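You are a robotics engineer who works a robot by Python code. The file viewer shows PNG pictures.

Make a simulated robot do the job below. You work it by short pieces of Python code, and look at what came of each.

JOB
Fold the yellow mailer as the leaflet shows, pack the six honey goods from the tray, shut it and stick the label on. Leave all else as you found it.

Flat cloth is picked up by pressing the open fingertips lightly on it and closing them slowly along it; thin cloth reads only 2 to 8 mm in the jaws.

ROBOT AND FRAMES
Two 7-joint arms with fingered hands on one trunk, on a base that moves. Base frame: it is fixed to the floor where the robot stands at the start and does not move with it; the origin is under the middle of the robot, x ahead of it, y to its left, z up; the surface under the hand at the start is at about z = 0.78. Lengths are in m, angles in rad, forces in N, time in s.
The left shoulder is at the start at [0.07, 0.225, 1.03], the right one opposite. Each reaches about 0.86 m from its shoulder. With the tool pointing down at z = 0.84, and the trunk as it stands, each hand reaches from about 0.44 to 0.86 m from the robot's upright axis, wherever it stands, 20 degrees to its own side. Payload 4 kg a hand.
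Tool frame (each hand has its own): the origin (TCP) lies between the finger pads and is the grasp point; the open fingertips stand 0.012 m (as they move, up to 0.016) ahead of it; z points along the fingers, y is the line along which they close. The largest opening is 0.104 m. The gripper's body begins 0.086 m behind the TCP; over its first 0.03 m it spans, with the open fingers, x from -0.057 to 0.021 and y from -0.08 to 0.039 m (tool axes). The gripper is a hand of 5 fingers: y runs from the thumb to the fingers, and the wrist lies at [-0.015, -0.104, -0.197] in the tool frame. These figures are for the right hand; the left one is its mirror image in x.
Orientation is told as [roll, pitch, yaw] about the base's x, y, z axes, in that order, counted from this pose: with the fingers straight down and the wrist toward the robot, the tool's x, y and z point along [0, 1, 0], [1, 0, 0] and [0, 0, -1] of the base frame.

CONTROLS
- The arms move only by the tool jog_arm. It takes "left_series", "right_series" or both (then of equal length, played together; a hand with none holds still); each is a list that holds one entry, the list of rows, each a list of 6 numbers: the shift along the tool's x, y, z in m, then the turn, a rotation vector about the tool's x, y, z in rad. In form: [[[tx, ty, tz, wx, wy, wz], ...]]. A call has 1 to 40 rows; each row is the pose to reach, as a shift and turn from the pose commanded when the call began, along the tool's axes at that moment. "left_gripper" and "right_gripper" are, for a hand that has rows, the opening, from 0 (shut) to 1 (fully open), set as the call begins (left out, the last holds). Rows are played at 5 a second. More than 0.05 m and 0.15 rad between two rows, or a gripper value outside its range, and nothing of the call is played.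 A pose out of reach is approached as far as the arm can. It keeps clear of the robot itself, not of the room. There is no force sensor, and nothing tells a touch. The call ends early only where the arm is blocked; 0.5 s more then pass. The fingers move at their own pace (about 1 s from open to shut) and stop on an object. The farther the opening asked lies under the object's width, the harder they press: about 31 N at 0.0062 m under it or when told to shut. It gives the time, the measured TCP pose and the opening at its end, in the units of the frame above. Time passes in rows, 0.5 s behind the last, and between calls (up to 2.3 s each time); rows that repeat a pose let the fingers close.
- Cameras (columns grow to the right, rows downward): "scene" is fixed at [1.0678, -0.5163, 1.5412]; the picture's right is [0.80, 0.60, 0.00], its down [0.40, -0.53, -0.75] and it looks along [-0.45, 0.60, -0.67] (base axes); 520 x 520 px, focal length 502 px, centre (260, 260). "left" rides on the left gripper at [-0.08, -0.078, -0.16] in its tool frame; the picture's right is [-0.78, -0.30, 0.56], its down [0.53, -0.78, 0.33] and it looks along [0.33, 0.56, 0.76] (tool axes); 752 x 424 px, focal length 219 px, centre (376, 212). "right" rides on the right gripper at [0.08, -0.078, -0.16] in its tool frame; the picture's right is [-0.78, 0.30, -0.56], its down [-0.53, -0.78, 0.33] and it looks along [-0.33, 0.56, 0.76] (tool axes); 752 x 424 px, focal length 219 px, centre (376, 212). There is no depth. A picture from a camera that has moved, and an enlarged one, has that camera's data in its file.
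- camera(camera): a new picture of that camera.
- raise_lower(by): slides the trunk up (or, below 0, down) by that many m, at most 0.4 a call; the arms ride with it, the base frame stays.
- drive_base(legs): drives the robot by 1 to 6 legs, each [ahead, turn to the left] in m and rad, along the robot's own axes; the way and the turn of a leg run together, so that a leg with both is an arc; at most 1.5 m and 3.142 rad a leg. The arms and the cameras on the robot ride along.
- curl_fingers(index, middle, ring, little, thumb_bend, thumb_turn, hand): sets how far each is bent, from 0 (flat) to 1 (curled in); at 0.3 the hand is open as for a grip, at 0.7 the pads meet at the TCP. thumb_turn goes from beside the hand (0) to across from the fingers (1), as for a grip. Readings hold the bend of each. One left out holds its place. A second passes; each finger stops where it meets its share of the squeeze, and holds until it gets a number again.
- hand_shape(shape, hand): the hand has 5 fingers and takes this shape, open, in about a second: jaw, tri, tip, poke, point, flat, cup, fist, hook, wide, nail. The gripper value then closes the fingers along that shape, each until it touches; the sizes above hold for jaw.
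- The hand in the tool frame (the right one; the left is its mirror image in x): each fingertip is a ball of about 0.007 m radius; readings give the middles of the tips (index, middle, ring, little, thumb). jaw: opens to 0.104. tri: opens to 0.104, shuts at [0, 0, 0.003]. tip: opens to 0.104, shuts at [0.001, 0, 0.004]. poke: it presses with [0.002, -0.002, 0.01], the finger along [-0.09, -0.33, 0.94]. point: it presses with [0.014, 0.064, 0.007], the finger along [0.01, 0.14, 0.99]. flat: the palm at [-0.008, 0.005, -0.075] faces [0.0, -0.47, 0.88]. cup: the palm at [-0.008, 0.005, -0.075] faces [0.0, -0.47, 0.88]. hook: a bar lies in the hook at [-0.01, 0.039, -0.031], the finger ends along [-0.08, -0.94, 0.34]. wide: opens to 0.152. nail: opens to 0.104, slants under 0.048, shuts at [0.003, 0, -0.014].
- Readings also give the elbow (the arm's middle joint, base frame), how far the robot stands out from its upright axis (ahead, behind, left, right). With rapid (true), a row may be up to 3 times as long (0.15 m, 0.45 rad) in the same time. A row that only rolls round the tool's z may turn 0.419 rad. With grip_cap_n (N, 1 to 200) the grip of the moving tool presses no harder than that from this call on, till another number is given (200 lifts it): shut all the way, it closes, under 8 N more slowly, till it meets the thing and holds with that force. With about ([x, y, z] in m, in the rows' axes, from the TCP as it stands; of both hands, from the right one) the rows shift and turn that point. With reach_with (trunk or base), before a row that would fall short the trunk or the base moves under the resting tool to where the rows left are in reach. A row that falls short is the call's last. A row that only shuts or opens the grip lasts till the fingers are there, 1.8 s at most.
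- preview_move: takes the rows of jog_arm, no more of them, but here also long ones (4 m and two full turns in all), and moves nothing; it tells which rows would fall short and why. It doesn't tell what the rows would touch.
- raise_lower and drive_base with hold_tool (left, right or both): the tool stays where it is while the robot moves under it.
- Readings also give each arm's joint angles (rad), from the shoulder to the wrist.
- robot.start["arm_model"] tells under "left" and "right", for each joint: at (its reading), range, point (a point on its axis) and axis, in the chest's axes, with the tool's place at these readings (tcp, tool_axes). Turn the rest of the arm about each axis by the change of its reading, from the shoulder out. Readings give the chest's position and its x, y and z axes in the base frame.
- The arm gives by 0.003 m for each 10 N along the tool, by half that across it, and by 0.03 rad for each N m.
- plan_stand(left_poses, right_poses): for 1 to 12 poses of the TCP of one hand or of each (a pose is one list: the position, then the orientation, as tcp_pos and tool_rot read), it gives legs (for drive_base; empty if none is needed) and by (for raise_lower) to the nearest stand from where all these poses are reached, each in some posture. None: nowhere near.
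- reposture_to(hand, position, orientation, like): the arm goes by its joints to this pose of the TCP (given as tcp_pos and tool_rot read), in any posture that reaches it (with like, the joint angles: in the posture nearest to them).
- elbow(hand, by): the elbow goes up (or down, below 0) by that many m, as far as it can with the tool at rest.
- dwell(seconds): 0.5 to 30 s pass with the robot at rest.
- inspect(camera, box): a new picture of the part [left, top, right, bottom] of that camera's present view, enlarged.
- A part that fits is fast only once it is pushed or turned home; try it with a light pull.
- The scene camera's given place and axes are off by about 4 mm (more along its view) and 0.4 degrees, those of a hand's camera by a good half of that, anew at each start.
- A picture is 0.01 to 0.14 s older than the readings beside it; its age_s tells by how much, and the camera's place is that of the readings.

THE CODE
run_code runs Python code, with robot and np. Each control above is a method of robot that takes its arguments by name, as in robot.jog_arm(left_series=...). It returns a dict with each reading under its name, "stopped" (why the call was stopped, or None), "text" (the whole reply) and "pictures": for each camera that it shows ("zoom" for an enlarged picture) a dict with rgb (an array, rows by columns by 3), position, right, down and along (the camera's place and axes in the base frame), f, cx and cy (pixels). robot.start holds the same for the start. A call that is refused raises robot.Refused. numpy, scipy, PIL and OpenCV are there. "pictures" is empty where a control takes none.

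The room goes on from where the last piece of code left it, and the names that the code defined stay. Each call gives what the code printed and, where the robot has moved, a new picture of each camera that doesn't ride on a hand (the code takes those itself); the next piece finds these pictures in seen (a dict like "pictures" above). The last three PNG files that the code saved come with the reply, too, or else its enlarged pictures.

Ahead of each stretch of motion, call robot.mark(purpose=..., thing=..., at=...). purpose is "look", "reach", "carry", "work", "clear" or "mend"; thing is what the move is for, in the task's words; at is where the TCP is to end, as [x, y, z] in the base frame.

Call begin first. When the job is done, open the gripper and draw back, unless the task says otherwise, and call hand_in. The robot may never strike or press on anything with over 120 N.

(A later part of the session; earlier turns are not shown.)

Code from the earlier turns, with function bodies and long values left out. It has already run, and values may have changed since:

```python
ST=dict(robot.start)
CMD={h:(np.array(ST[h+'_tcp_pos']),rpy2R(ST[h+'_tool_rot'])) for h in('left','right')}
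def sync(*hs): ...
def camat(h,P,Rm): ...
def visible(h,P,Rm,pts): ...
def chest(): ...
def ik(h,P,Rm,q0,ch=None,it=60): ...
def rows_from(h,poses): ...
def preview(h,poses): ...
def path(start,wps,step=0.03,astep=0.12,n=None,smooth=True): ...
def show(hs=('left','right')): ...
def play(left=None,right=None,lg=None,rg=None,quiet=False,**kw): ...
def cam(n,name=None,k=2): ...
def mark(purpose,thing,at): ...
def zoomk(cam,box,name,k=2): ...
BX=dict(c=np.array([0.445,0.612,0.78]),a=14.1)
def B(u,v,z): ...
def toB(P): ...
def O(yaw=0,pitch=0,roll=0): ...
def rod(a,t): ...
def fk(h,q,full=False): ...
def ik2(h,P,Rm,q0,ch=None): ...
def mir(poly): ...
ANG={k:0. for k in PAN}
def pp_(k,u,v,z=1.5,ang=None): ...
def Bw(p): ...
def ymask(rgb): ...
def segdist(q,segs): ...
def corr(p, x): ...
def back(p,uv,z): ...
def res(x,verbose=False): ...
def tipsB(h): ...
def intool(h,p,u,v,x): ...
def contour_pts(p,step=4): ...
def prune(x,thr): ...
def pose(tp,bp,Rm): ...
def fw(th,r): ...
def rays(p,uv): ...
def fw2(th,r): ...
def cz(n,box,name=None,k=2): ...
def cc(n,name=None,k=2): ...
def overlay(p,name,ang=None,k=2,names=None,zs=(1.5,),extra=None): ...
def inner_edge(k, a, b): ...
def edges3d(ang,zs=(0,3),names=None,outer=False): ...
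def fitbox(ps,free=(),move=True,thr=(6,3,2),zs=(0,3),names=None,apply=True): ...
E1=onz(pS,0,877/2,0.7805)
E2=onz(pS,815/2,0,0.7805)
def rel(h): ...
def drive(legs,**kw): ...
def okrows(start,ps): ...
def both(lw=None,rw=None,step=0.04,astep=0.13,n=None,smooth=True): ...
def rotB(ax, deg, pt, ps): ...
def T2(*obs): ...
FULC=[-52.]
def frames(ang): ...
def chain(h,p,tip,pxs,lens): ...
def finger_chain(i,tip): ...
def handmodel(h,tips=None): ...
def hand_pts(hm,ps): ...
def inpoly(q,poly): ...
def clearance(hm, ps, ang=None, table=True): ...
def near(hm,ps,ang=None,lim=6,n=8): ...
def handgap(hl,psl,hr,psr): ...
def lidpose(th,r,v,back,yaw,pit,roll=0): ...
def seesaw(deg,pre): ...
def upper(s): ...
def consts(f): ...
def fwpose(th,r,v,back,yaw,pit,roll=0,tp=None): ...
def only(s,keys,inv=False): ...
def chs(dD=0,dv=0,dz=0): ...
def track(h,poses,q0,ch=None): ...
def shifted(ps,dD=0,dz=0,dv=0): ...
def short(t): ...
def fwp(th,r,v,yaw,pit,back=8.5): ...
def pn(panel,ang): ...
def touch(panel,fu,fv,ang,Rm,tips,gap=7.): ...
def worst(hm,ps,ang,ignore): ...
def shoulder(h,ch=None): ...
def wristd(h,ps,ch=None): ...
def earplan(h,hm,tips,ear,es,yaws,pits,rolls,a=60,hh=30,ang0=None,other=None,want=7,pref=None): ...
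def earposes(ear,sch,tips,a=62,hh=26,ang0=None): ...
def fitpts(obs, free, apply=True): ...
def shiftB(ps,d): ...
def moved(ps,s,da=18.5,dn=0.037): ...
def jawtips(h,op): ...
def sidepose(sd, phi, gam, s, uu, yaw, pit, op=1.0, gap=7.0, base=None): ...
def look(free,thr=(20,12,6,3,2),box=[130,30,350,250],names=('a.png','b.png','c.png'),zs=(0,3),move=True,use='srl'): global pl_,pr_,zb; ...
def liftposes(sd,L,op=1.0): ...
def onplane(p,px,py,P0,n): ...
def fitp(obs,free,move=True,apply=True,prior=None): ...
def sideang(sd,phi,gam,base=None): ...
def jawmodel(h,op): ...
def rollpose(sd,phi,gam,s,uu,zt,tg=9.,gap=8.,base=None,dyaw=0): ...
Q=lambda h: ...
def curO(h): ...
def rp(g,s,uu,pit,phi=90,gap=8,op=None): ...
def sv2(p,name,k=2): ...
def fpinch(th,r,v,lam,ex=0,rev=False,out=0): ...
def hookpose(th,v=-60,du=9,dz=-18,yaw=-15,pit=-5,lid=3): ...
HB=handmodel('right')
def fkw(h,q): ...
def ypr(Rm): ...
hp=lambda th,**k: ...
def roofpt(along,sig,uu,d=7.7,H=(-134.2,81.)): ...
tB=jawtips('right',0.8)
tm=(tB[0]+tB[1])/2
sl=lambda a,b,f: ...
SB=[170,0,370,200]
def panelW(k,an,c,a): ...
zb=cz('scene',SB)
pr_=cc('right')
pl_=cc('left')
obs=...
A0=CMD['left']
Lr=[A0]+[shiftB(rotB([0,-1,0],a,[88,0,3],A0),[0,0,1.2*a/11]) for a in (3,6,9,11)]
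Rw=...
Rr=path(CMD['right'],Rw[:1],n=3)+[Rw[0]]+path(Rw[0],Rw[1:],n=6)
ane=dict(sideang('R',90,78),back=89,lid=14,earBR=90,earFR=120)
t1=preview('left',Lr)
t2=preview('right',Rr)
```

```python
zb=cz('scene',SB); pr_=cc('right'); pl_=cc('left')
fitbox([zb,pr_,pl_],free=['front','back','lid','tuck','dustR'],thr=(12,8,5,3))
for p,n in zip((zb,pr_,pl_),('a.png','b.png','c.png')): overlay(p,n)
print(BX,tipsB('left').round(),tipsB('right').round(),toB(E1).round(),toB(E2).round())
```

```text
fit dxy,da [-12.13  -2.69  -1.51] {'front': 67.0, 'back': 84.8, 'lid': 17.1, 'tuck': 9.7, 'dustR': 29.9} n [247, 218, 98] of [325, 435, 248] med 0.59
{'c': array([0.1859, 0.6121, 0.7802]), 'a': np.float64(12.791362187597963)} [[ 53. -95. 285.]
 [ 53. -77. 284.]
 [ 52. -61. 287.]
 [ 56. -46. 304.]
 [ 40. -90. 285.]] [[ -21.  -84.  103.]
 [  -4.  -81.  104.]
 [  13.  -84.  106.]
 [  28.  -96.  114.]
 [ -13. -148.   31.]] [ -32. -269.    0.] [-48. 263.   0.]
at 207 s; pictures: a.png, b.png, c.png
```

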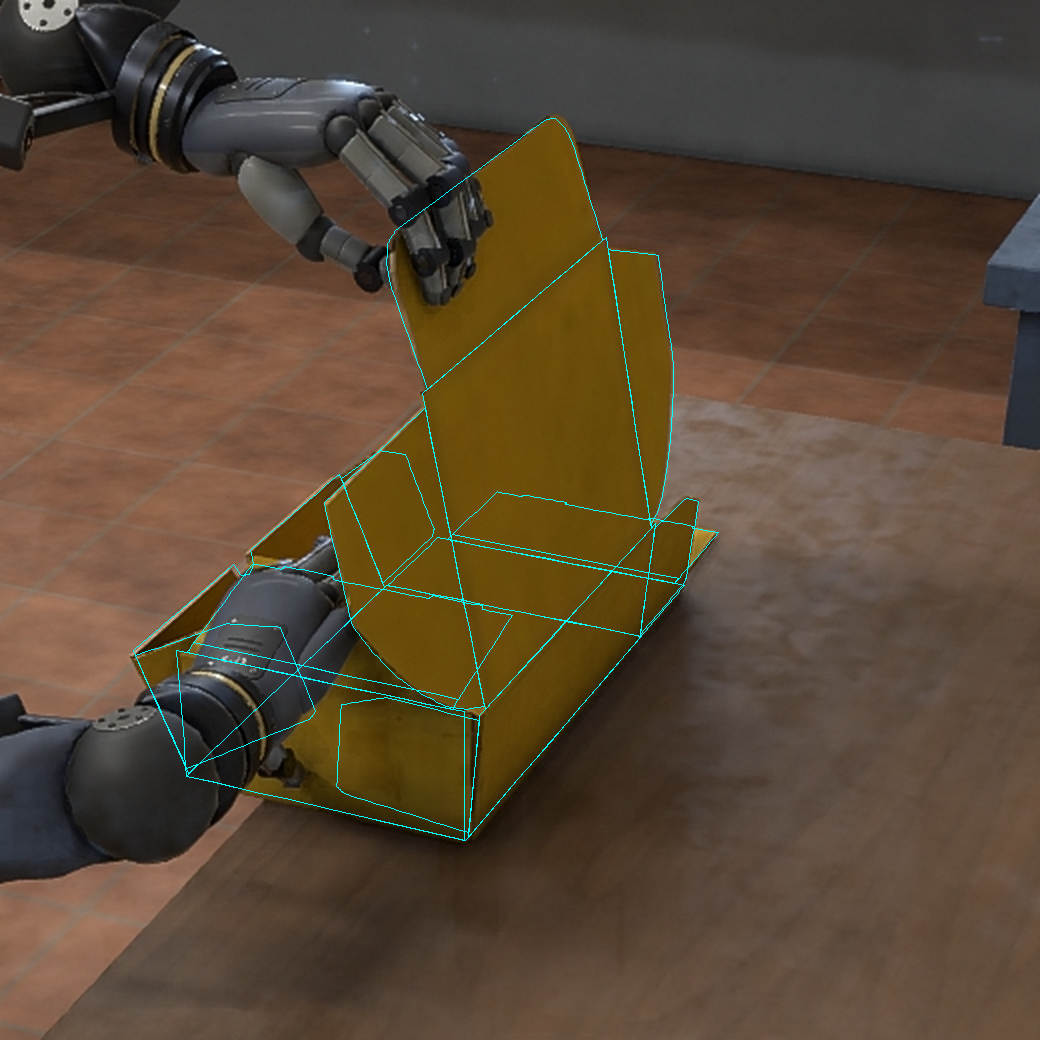

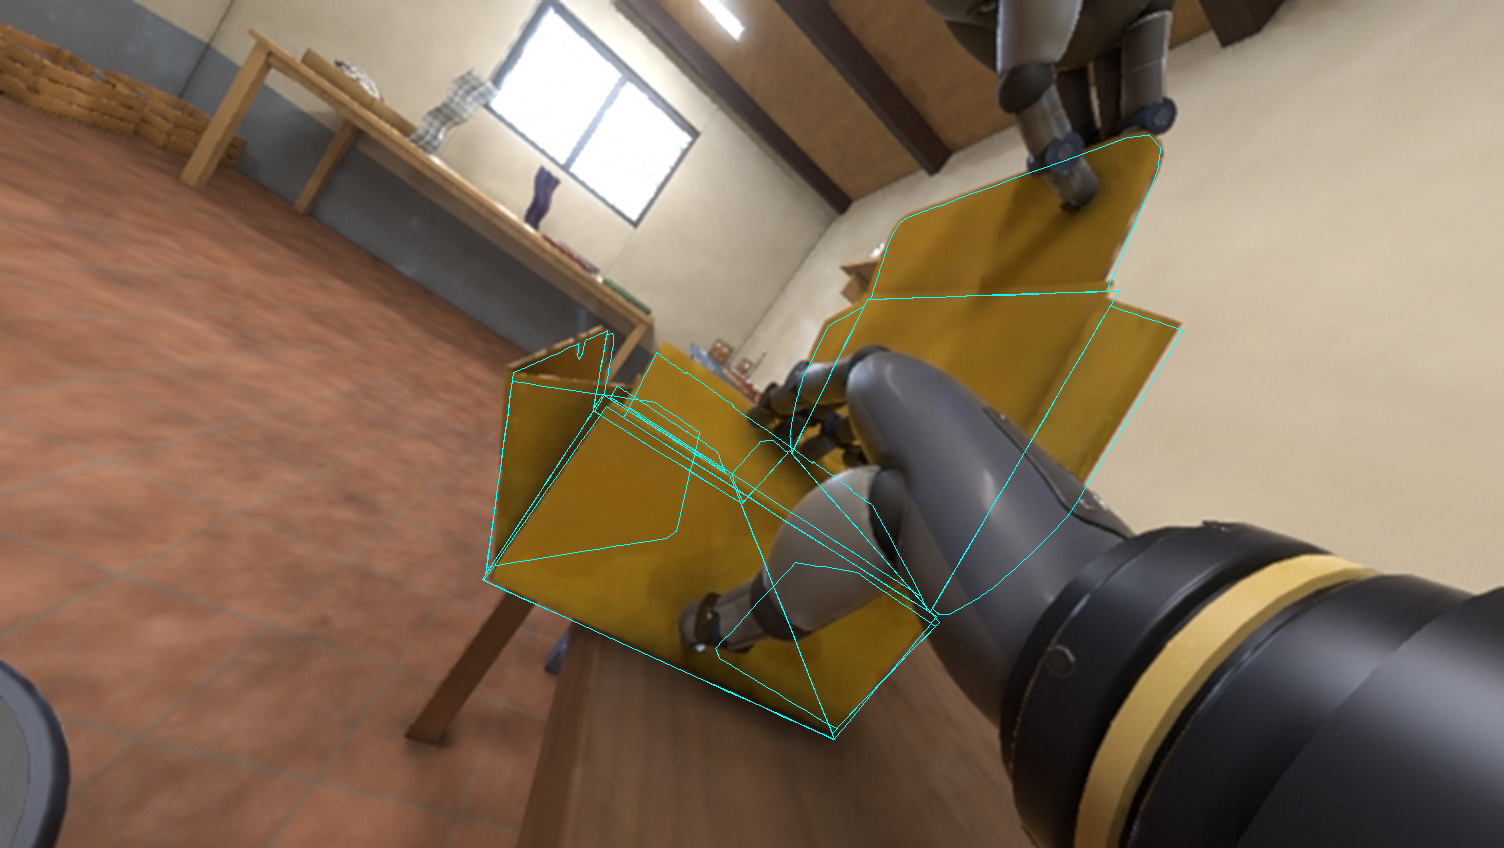

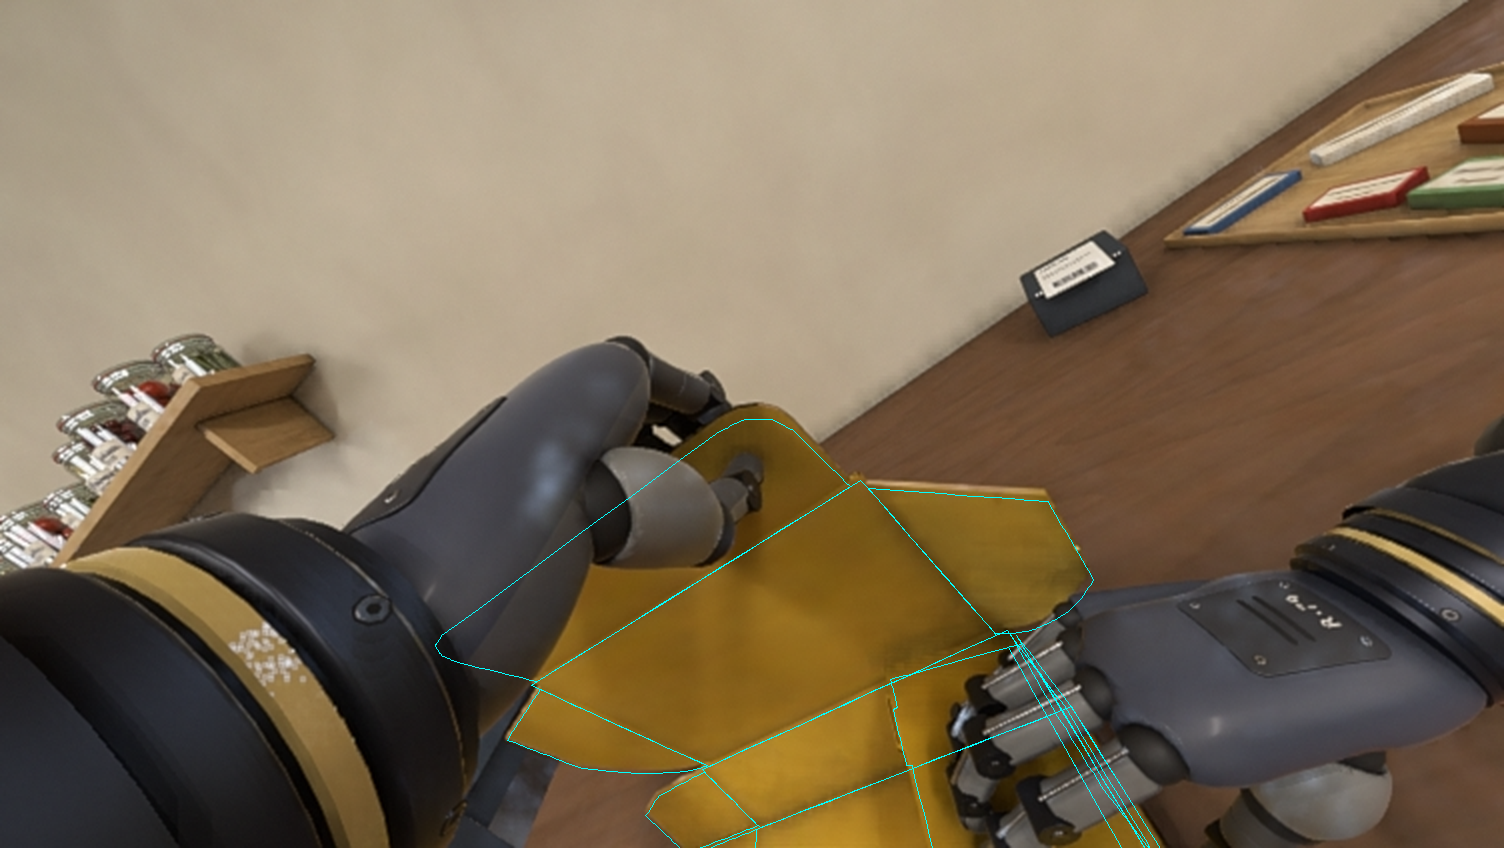

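```python
Rw=[pose(tm,[-16,-78,86],O(90,-45))]
Rr=path(CMD['right'],Rw,n=4)
print(toB(CMD['right'][0]+CMD['right'][1]@tm/1000).round(),toB(Rr[-1][0]+tB@Rr[-1][1].T/1000).round(),near(HB,Rr[-1],sideang('R',90,90),lim=15,n=12))
mark('work','yellow mailer right inner wall',Rr[-1][0])
play(right=Rr)
ANG.update(sideang('R',90,88)); ANG.update(front=76,earFR=105)
```

```text
[-11. -82. 101.] [[ -24.  -78.   86.]
 [  -7.  -78.   86.]
 [  10.  -80.   89.]
 [  25.  -94.  100.]
 [ -18. -148.   18.]] indexD-inR:-4o middleD-inR:-4o ringD-inR:0o thumbD-outR:4o indexM-inR:8o littleD-inR:9o thumbD-table:9i thumbD-base:12i middleM-inR:12o palm-dustR:13i indexD-earFR:14o ringM-inR:15o
right tcp [0.1938 0.4951 0.8397] rpy [ -0.7 -45.7 102.6] err mm [ 0.5 -0.9  5.4] deg [ 0.8 -0.3 -0.7] gap 0.0854 q [ 0.24  0.51 -0.33  1.73 -1.23  1.2   1.84]
at 208 s; pictures: scene
```

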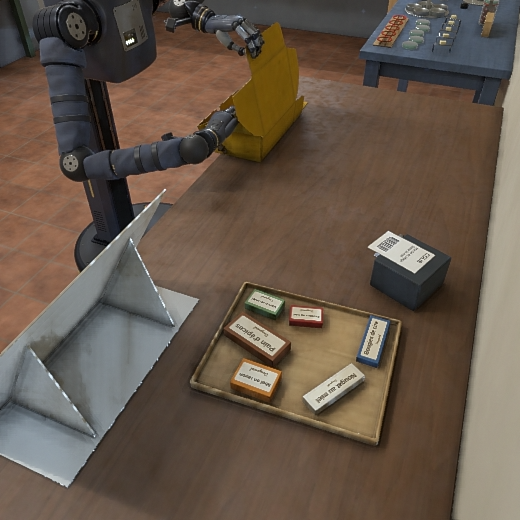

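```python
zb=cz('scene',SB); pr_=cc('right'); pl_=cc('left')
fitbox([zb,pr_,pl_],free=['front','back','lid','tuck','dustR','stripR'],thr=(12,8,5,3))
for p,n in zip((zb,pr_),('a.png','b.png')): overlay(p,n)
z5=cz('right',[240,140,380,290],'c.png',k=2)
print(BX,tipsB('right').round(),toB(E1).round(),toB(E2).round())
```

```text
fit dxy,da [-0.53 -0.34  0.11] {'front': 72.6, 'back': 84.7, 'lid': 16.7, 'tuck': 11.7, 'dustR': 29.9, 'stripR': 75.8} n [223, 150, 112] of [299, 330, 252] med 0.68
{'c': array([0.1854, 0.6117, 0.7802]), 'a': np.float64(12.905926169535674)} [[ -23.  -77.   93.]
 [  -6.  -78.   93.]
 [  10.  -81.   95.]
 [  25.  -93.  104.]
 [ -18. -148.   23.]] [ -32. -268.    0.] [-47. 263.   0.]
at 208 s; pictures: a.png, b.png, c.png
```

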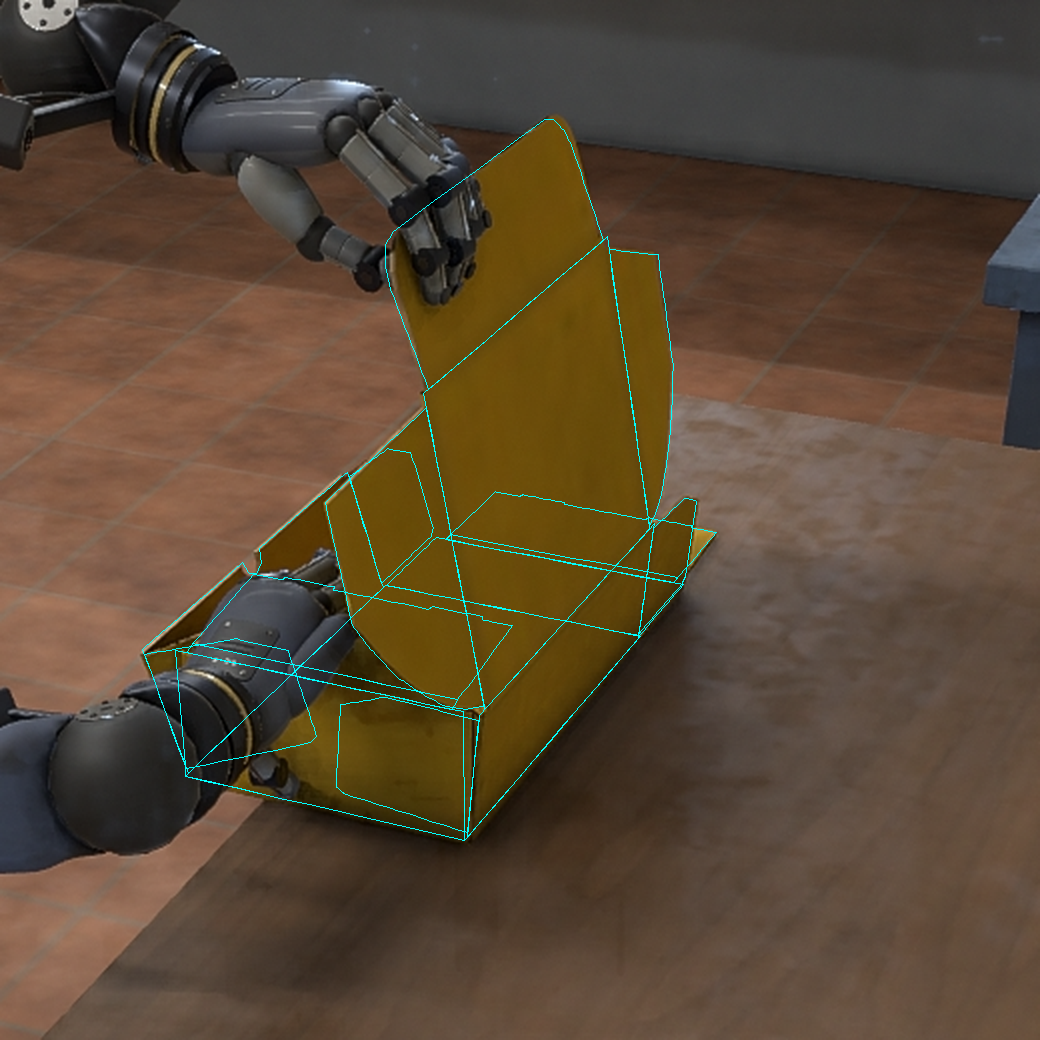

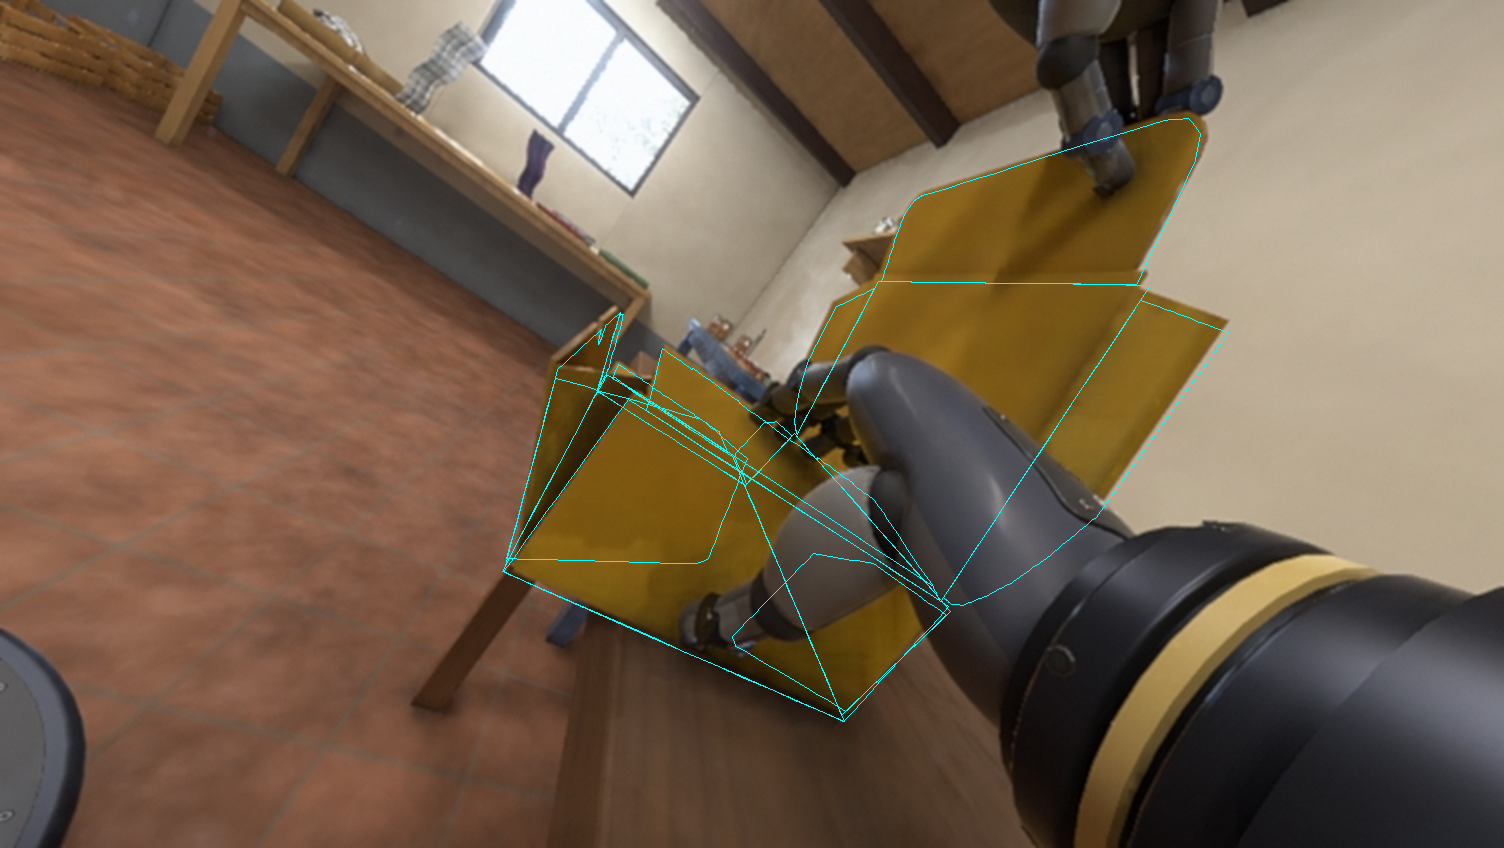

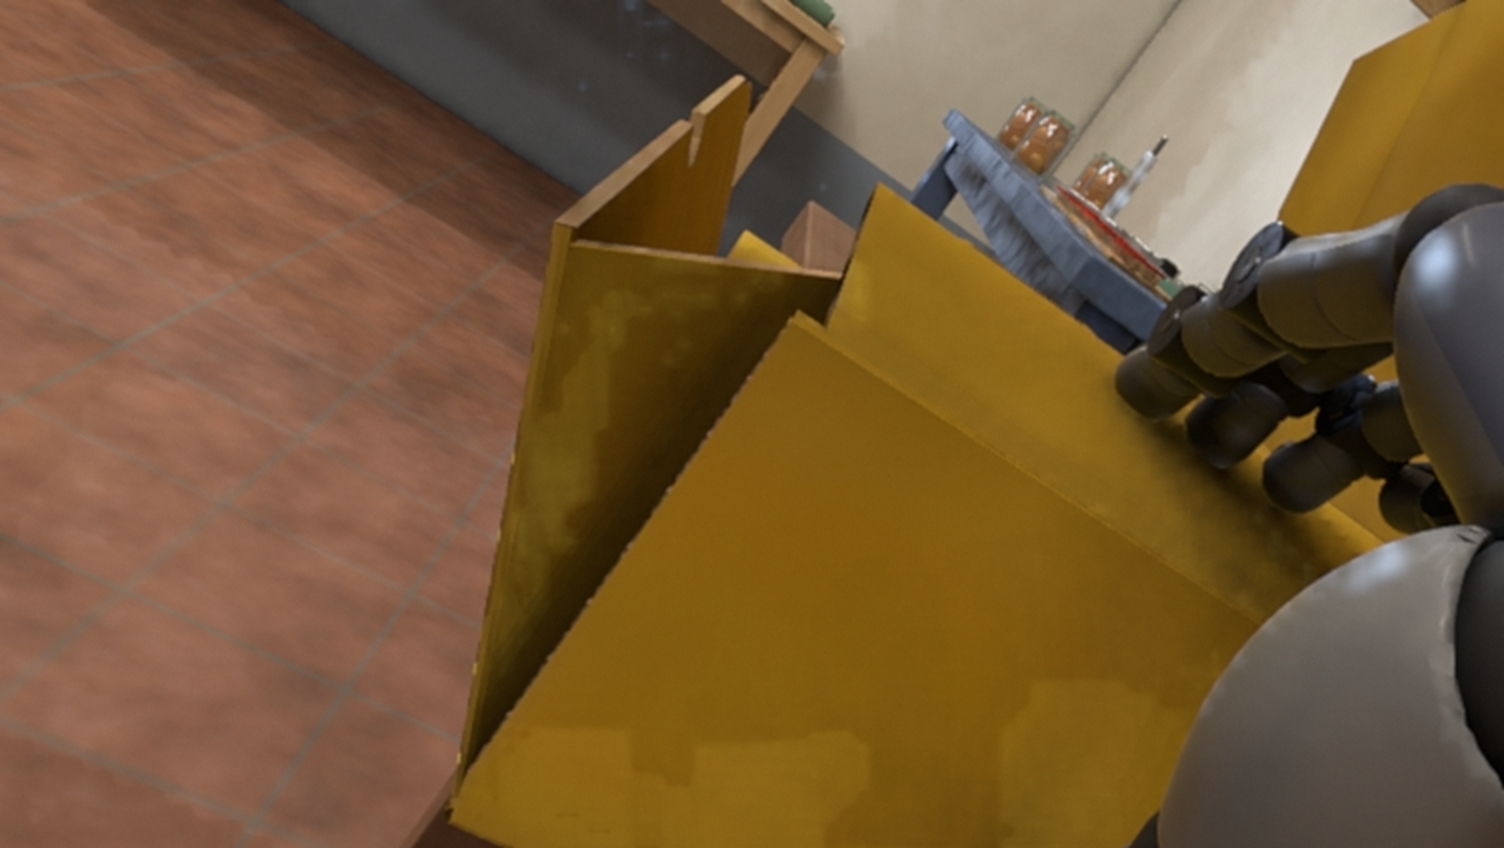

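```python
fitpts([(z5,'earFR',-159.3,-160,838,273)],['earFR'],apply=False)
ANG.update(sideang('R',90,84)); ANG['earFR']=115
opA=0.7; HA=jawmodel('left',opA); tA=jawtips('left',opA); HB=handmodel('right')
A0=CMD['left']; print(toB(A0[0]).round(),ypr(A0[1]),toB(shoulder('left')).round())
Rp=O(-92,-12,4)
W=[shiftB(rotB([0,1,0],7,[88,0,3],A0),[0,0,8]),pose([0,0,0],[78,-70,352],O(-12,-25,0)),pose([0,0,0],[10,-30,335],O(-45,-15,0)),pose([0,0,0],[-95,-5,215],O(-85,-12,0)),pose(tA[3],[-134,-48,110],Rp),pose(tA[3],[-130,-48,60],Rp)]
seq1=[A0]+path(A0,W,step=0.045)
seq2=[pose(tA[3],[u_,-48,z_],Rp) for u_,z_ in ((-120,58),(-110,59),(-102,60),(-98,60))]
anr=dict(ANG,back=80,lid=9,tuck=4)
for i,ps in enumerate(seq1): print(toB(ps[0]).round(),near(HA,ps,anr if i>2 else ANG,lim=14,n=4),handgap(HA,ps,HB,CMD['right'])[0],round(wristd('left',ps)))
print(near(HA,seq2[-1],dict(anr,front=90),lim=14))
print(okrows(A0,seq1+seq2),len(seq1+seq2),short(preview('left',seq1+seq2)))
```

```text
{'earFR': np.float64(118.3)} [-45.7  54.2]
[ 32. -87. 272.] [ -4. -38.   1.] [-399.  163.  352.]
[ 32. -87. 272.] indexM-tuck:14o 101 319
[ 65. -87. 285.]  120 356
[ 75. -76. 334.] thumbD-tuck:-4o thumbP-tuck:10o 175 372
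[ 78. -67. 352.]  198 381
[ 71. -58. 350.]  201 376
[ 57. -49. 347.]  202 368
[ 39. -40. 343.]  203 361
[ 20. -33. 338.]  204 355
[  3. -28. 332.]  203 351
[-13. -24. 320.]  189 344
[-31. -20. 302.]  171 335
[-49. -16. 280.]  152 327
[-67. -11. 254.]  132 319
[-87.  -7. 227.]  116 312
[-109.   -3.  198.]  105 295
[-139.   -4.  161.]  103 267
[-165.   -7.  119.]  103 249
[-174.   -9.   77.]  101 255
[-170.   -9.   32.] littleM-front:11o littleD-front:11o 95 280
littleM-front:1o littleD-front:1o littleM-inR:9i littleP-inR:10o littleP-front:11o littleD-inR:13i
False 23 every row is in reach
at 208 s; pictures: scene
```

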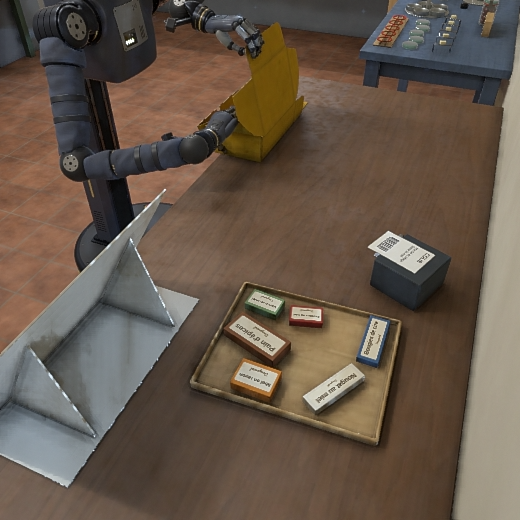

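```python
W[3]=pose([0,0,0],[-90,-5,205],O(-88,-14,0)); Rp=O(-95,-15,3)
W[4]=pose(tA[3],[-132,-48,108],Rp); W[5]=pose(tA[3],[-130,-48,60],Rp)
seq2=[pose(tA[3],[u_,-48,z_],Rp) for u_,z_ in ((-120,58),(-110,59),(-102,60),(-98,60))]
seq1=[A0]+path(A0,W,step=0.04,astep=0.13)
t=preview('left',seq1+seq2); print(okrows(A0,seq1+seq2),len(seq1),short(t),near(HA,seq2[-1],dict(anr,front=90),lim=14))
if t.startswith('every') and okrows(A0,seq1+seq2):
    mark('work','yellow mailer front wall',seq2[-1][0])
    play(left=seq1+seq2,lg=opA,grip_cap_n=200)
    ANG.update(anr); ANG.update(front=89,earFR=92); show(('right',))
```

```text
True 20 every row is in reach littleM-front:1o littleD-front:1o littleM-inR:8i littleP-inR:10o littleP-front:11o littleD-inR:13i
left tcp [0.0544 0.5743 0.8094] rpy [  2.8 -15.1 -81.7] err mm [ 0.5  0.9 -1.2] deg [-0.2  0.2  0.3] gap 0.0712 q [ 1.47  0.92 -2.05  2.22  1.74 -0.33 -0.75]
right tcp [0.1922 0.4959 0.8358] rpy [  0.  -44.9 102.7] err mm [-1.1 -0.1  1.5] deg [-0.1 -0.  -0.1] gap 0.0816 q [ 0.25  0.51 -0.34  1.73 -1.24  1.2   1.86]
at 215 s; pictures: scene
```

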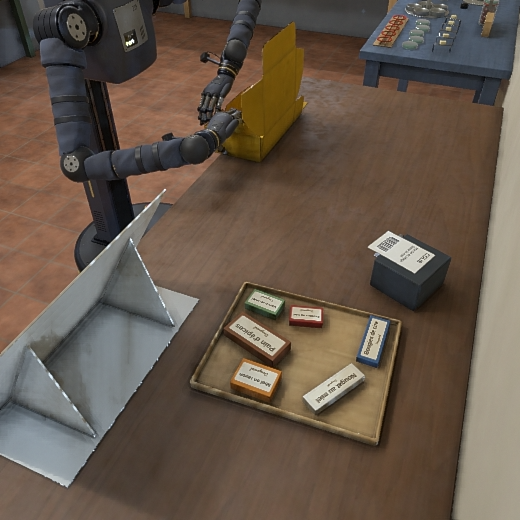

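```python
zb=cz('scene',SB); pr_=cc('right'); pl_=cc('left')
fitbox([zb,pr_,pl_],free=['front','back','lid','tuck','dustR','stripR'],thr=(15,10,6,3))
for p,n in zip((zb,pr_),('a.png','b.png')): overlay(p,n)
sv2(pl_,'c.png')
print(BX,tipsB('right').round(),toB(E1).round(),toB(E2).round())
```

```text
fit dxy,da [-1.04  1.25  0.07] {'front': 90.4, 'back': 86.0, 'lid': 5.6, 'tuck': 1.0, 'dustR': 28.7, 'stripR': 66.8} n [234, 190, 109] of [282, 325, 270] med 0.49
{'c': array([0.1844, 0.613 , 0.7802]), 'a': np.float64(12.977391330744686)} [[ -25.  -80.   84.]
 [  -8.  -83.   83.]
 [  10.  -81.   90.]
 [  24.  -93.  100.]
 [ -19. -148.   19.]] [ -32. -270.    0.] [-46. 262.   0.]
at 215 s; pictures: a.png, b.png, c.png
```

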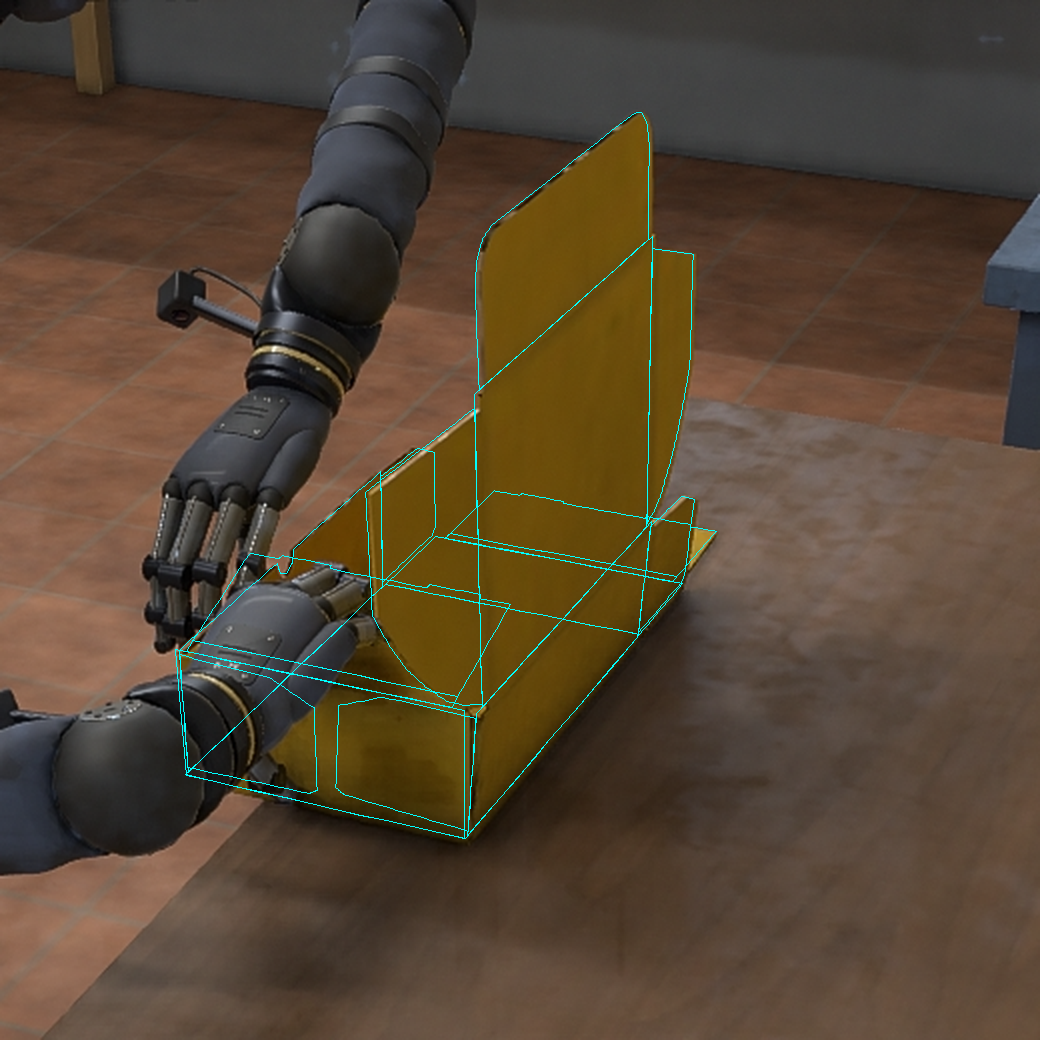

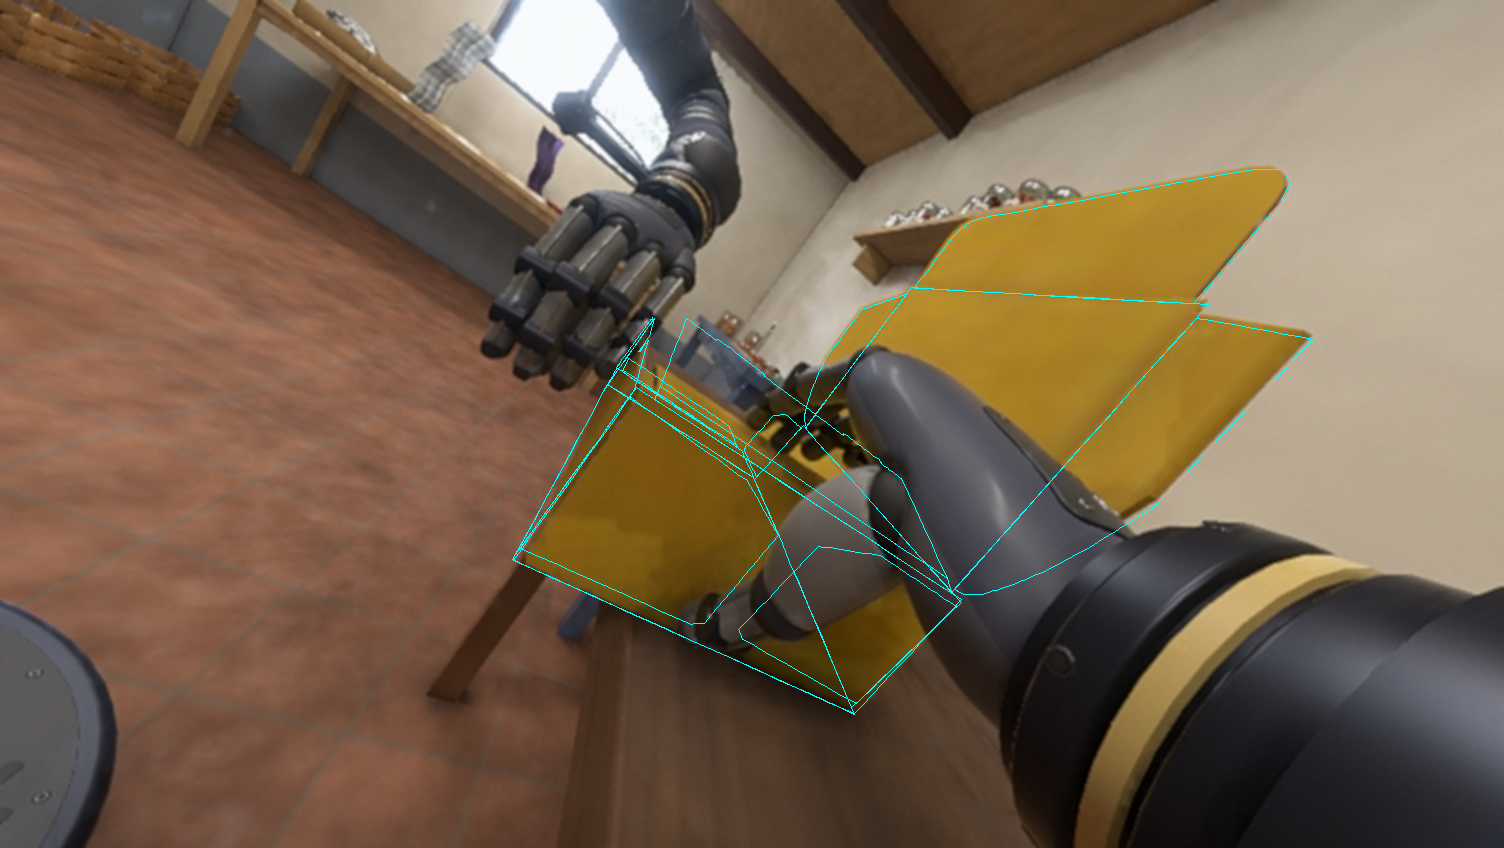

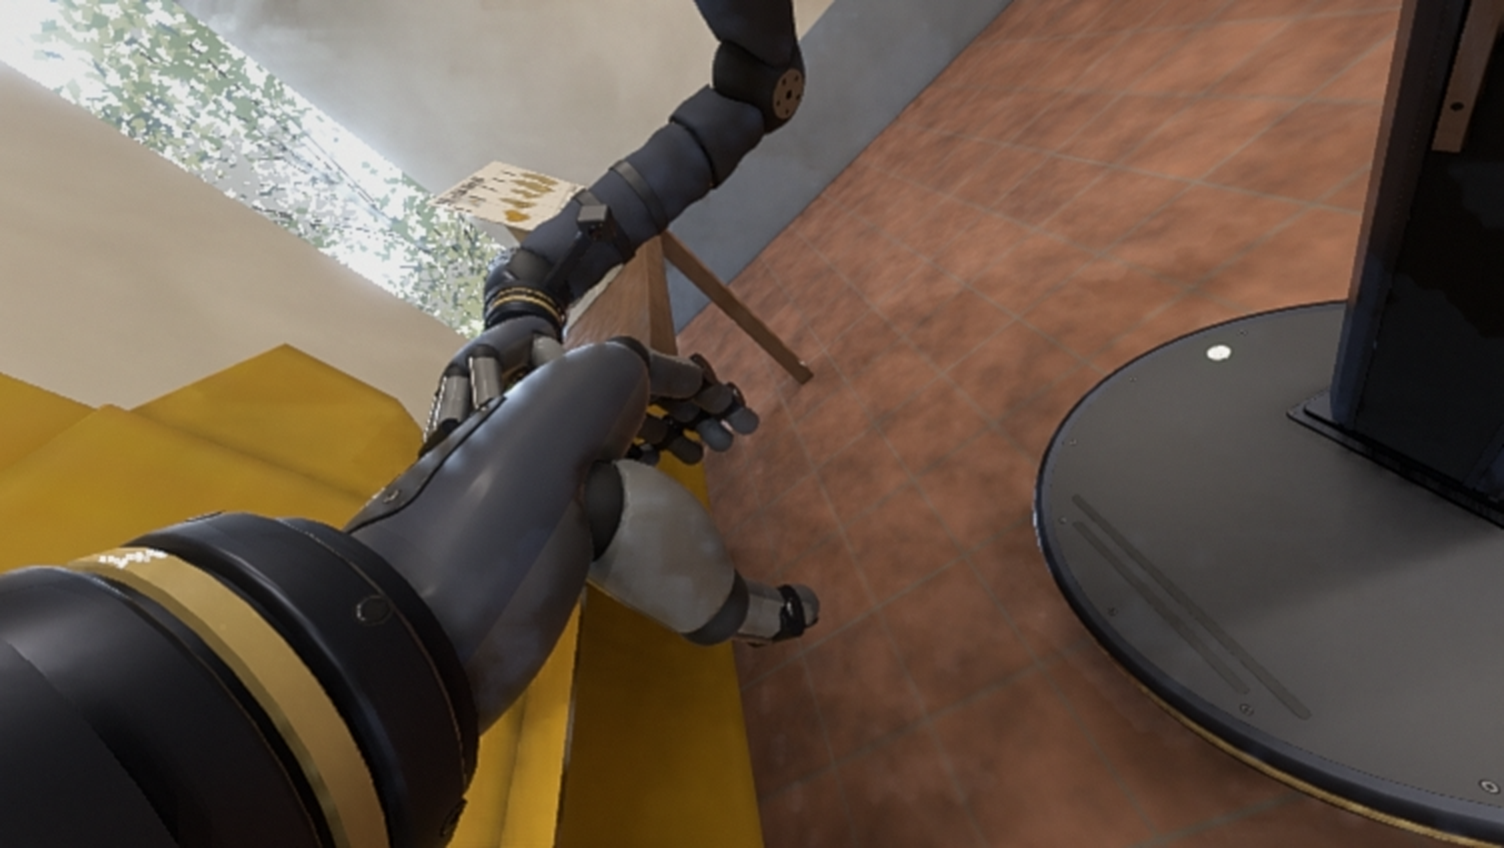

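```python
ANG.update(sideang('R',90,96)); ANG.update(earFR=90,earBR=90)
ps1,an1,op1,p1=rollpose('R',90,126,44,-8,30,tg=11,gap=8)
ps2,an2,op2,p2=rollpose('R',90,155,44,-8,36,tg=10,gap=8)
for ps,an,op,p in ((ps1,an1,op1,p1),(ps2,an2,op2,p2)): print(round(op,2),round(p),toB(ps[0]).round(),toB(ps[0]+jawtips('right',op)@ps[1].T/1000).round().tolist(),near(jawmodel('right',op),ps,an,lim=8),handgap(HA,CMD['left'],jawmodel('right',op),ps))
R1=path(CMD['right'],[ps1],astep=0.13); R2=path(ps1,[ps2],astep=0.13)
t=preview('right',R1+R2); print(len(R1),len(R2),short(t))
if t.startswith('every'):
    mark('work','yellow mailer right inner wall',ps2[0])
    play(right=R1,rg=float(op1),grip_cap_n=200); print(tipsB('right').round(),ST['right_bend'])
    ANG.update(an1)
    zb=cz('scene',SB); pr_=cc('right')
    for p,n in zip((zb,pr_),('a.png','b.png')): overlay(p,n)
```

```text
0.51 -26 [ -19. -117.   50.] [[-25.0, -86.0, 62.0], [-8.0, -85.0, 61.0], [9.0, -86.0, 65.0], [24.0, -93.0, 79.0], [-19.0, -148.0, 33.0]] middleD-inR:1o indexD-inR:1o ringD-inR:4o thumbD-outR:4o thumbD-earFR:8o (63, 'littleM', 'indexM')
0.31 -7 [ -19. -122.   44.] [[-25.0, -99.0, 44.0], [-8.0, -99.0, 43.0], [9.0, -99.0, 47.0], [24.0, -100.0, 62.0], [-19.0, -146.0, 39.0]] middleD-inR:1o indexD-inR:1o thumbD-outR:3o ringD-inR:3o thumbD-earFR:6o littleD-inR:8o (62, 'littleM', 'indexP')
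3 3 every row is in reach
right tcp [0.1921 0.4949 0.8308] rpy [ -0.1 -25.7 102.6] err mm [-0.1  0.4  0.5] deg [ 0.1 -0.  -0.4] gap 0.0584 q [ 0.4   0.61 -0.51  1.87 -1.52  1.19  2.18]
[[ -25.  -81.   64.]
 [  -8.  -79.   64.]
 [   9.  -84.   67.]
 [  24.  -91.   77.]
 [ -19. -145.   33.]] [0.46, 0.46, 0.47, 0.5, 0.49, 1.0]
at 217 s; pictures: scene, a.png, b.png
```

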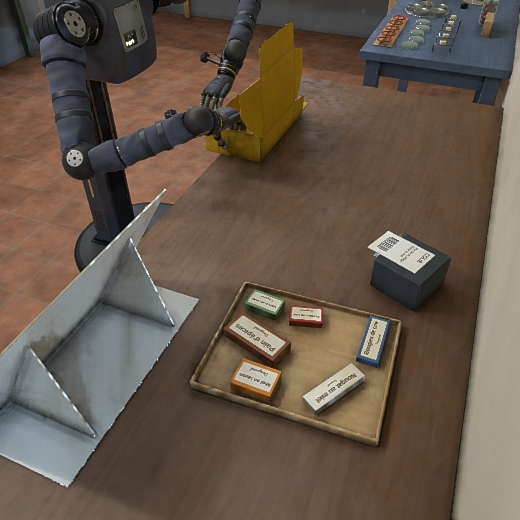

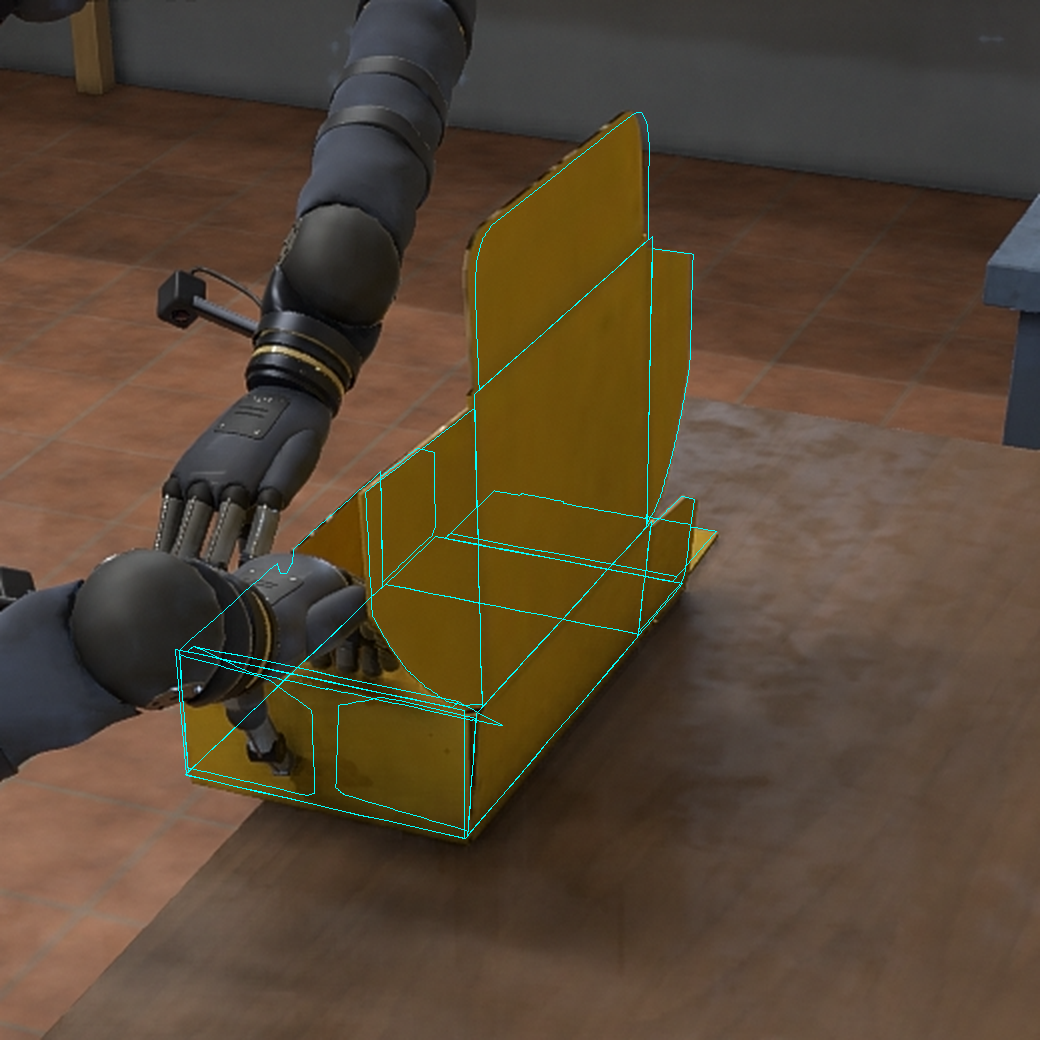

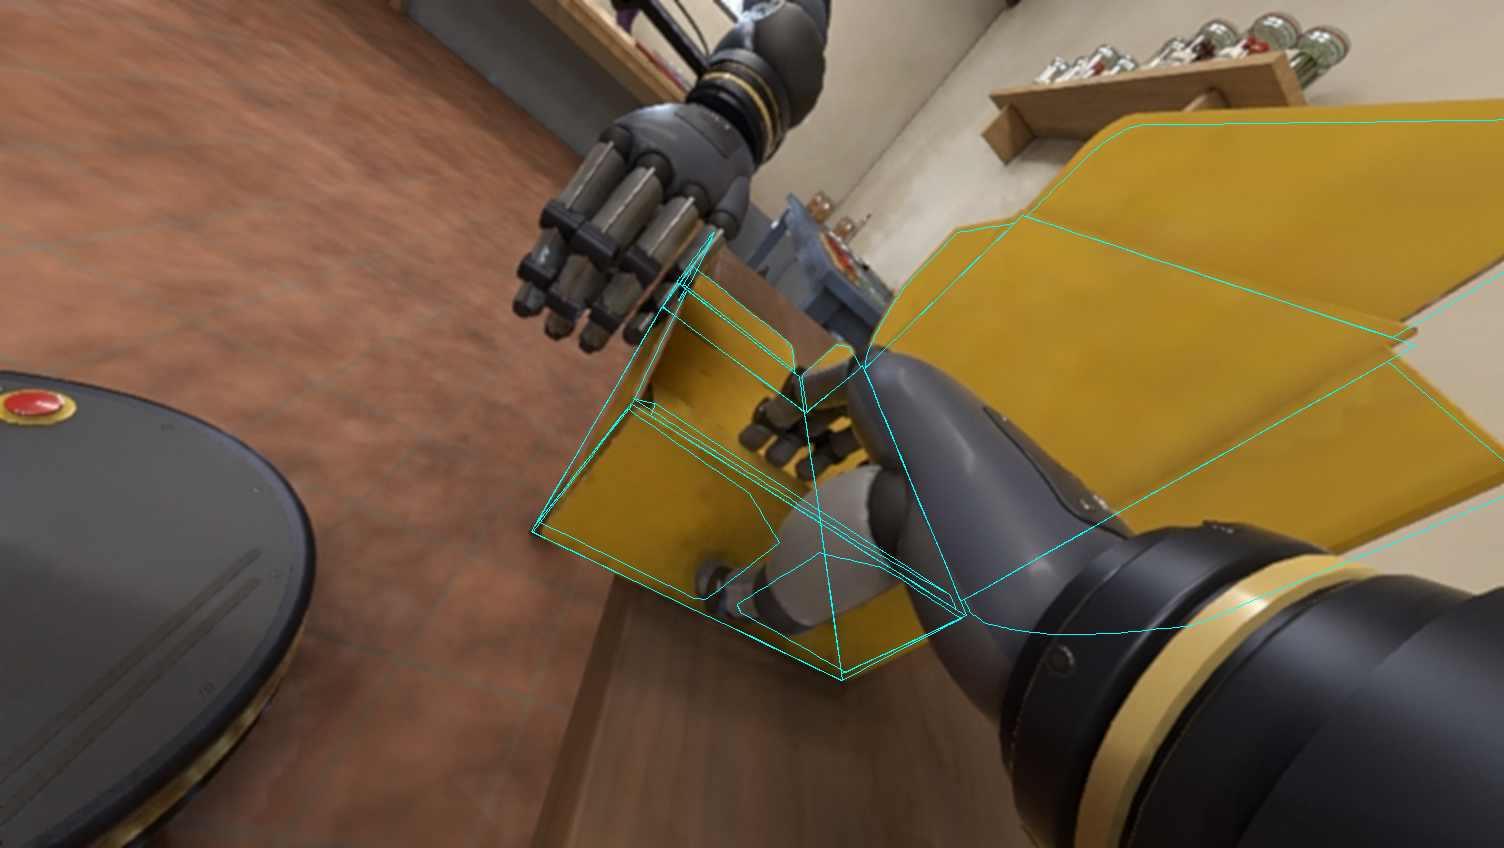

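```python
play(right=R2,rg=float(op2)); print(tipsB('right').round(),ST['right_bend'])
ANG.update(an2)
zb=cz('scene',SB); pr_=cc('right')
overlay(zb,'a.png'); sv2(pr_,'b.png')
```

```text
right tcp [0.1916 0.4886 0.8258] rpy [  0.1  -7.2 102.8] err mm [-1.7 -0.8  1.2] deg [-0.   0.1 -0.2] gap 0.0404 q [ 0.59  0.6  -0.68  1.92 -1.77  1.34  2.46]
[[ -27.  -96.   45.]
 [ -10.  -95.   46.]
 [   6.  -90.   50.]
 [  23. -100.   61.]
 [ -22. -148.   39.]] [0.55, 0.54, 0.5, 0.58, 0.56, 1.0]
at 219 s; pictures: scene, a.png, b.png
```

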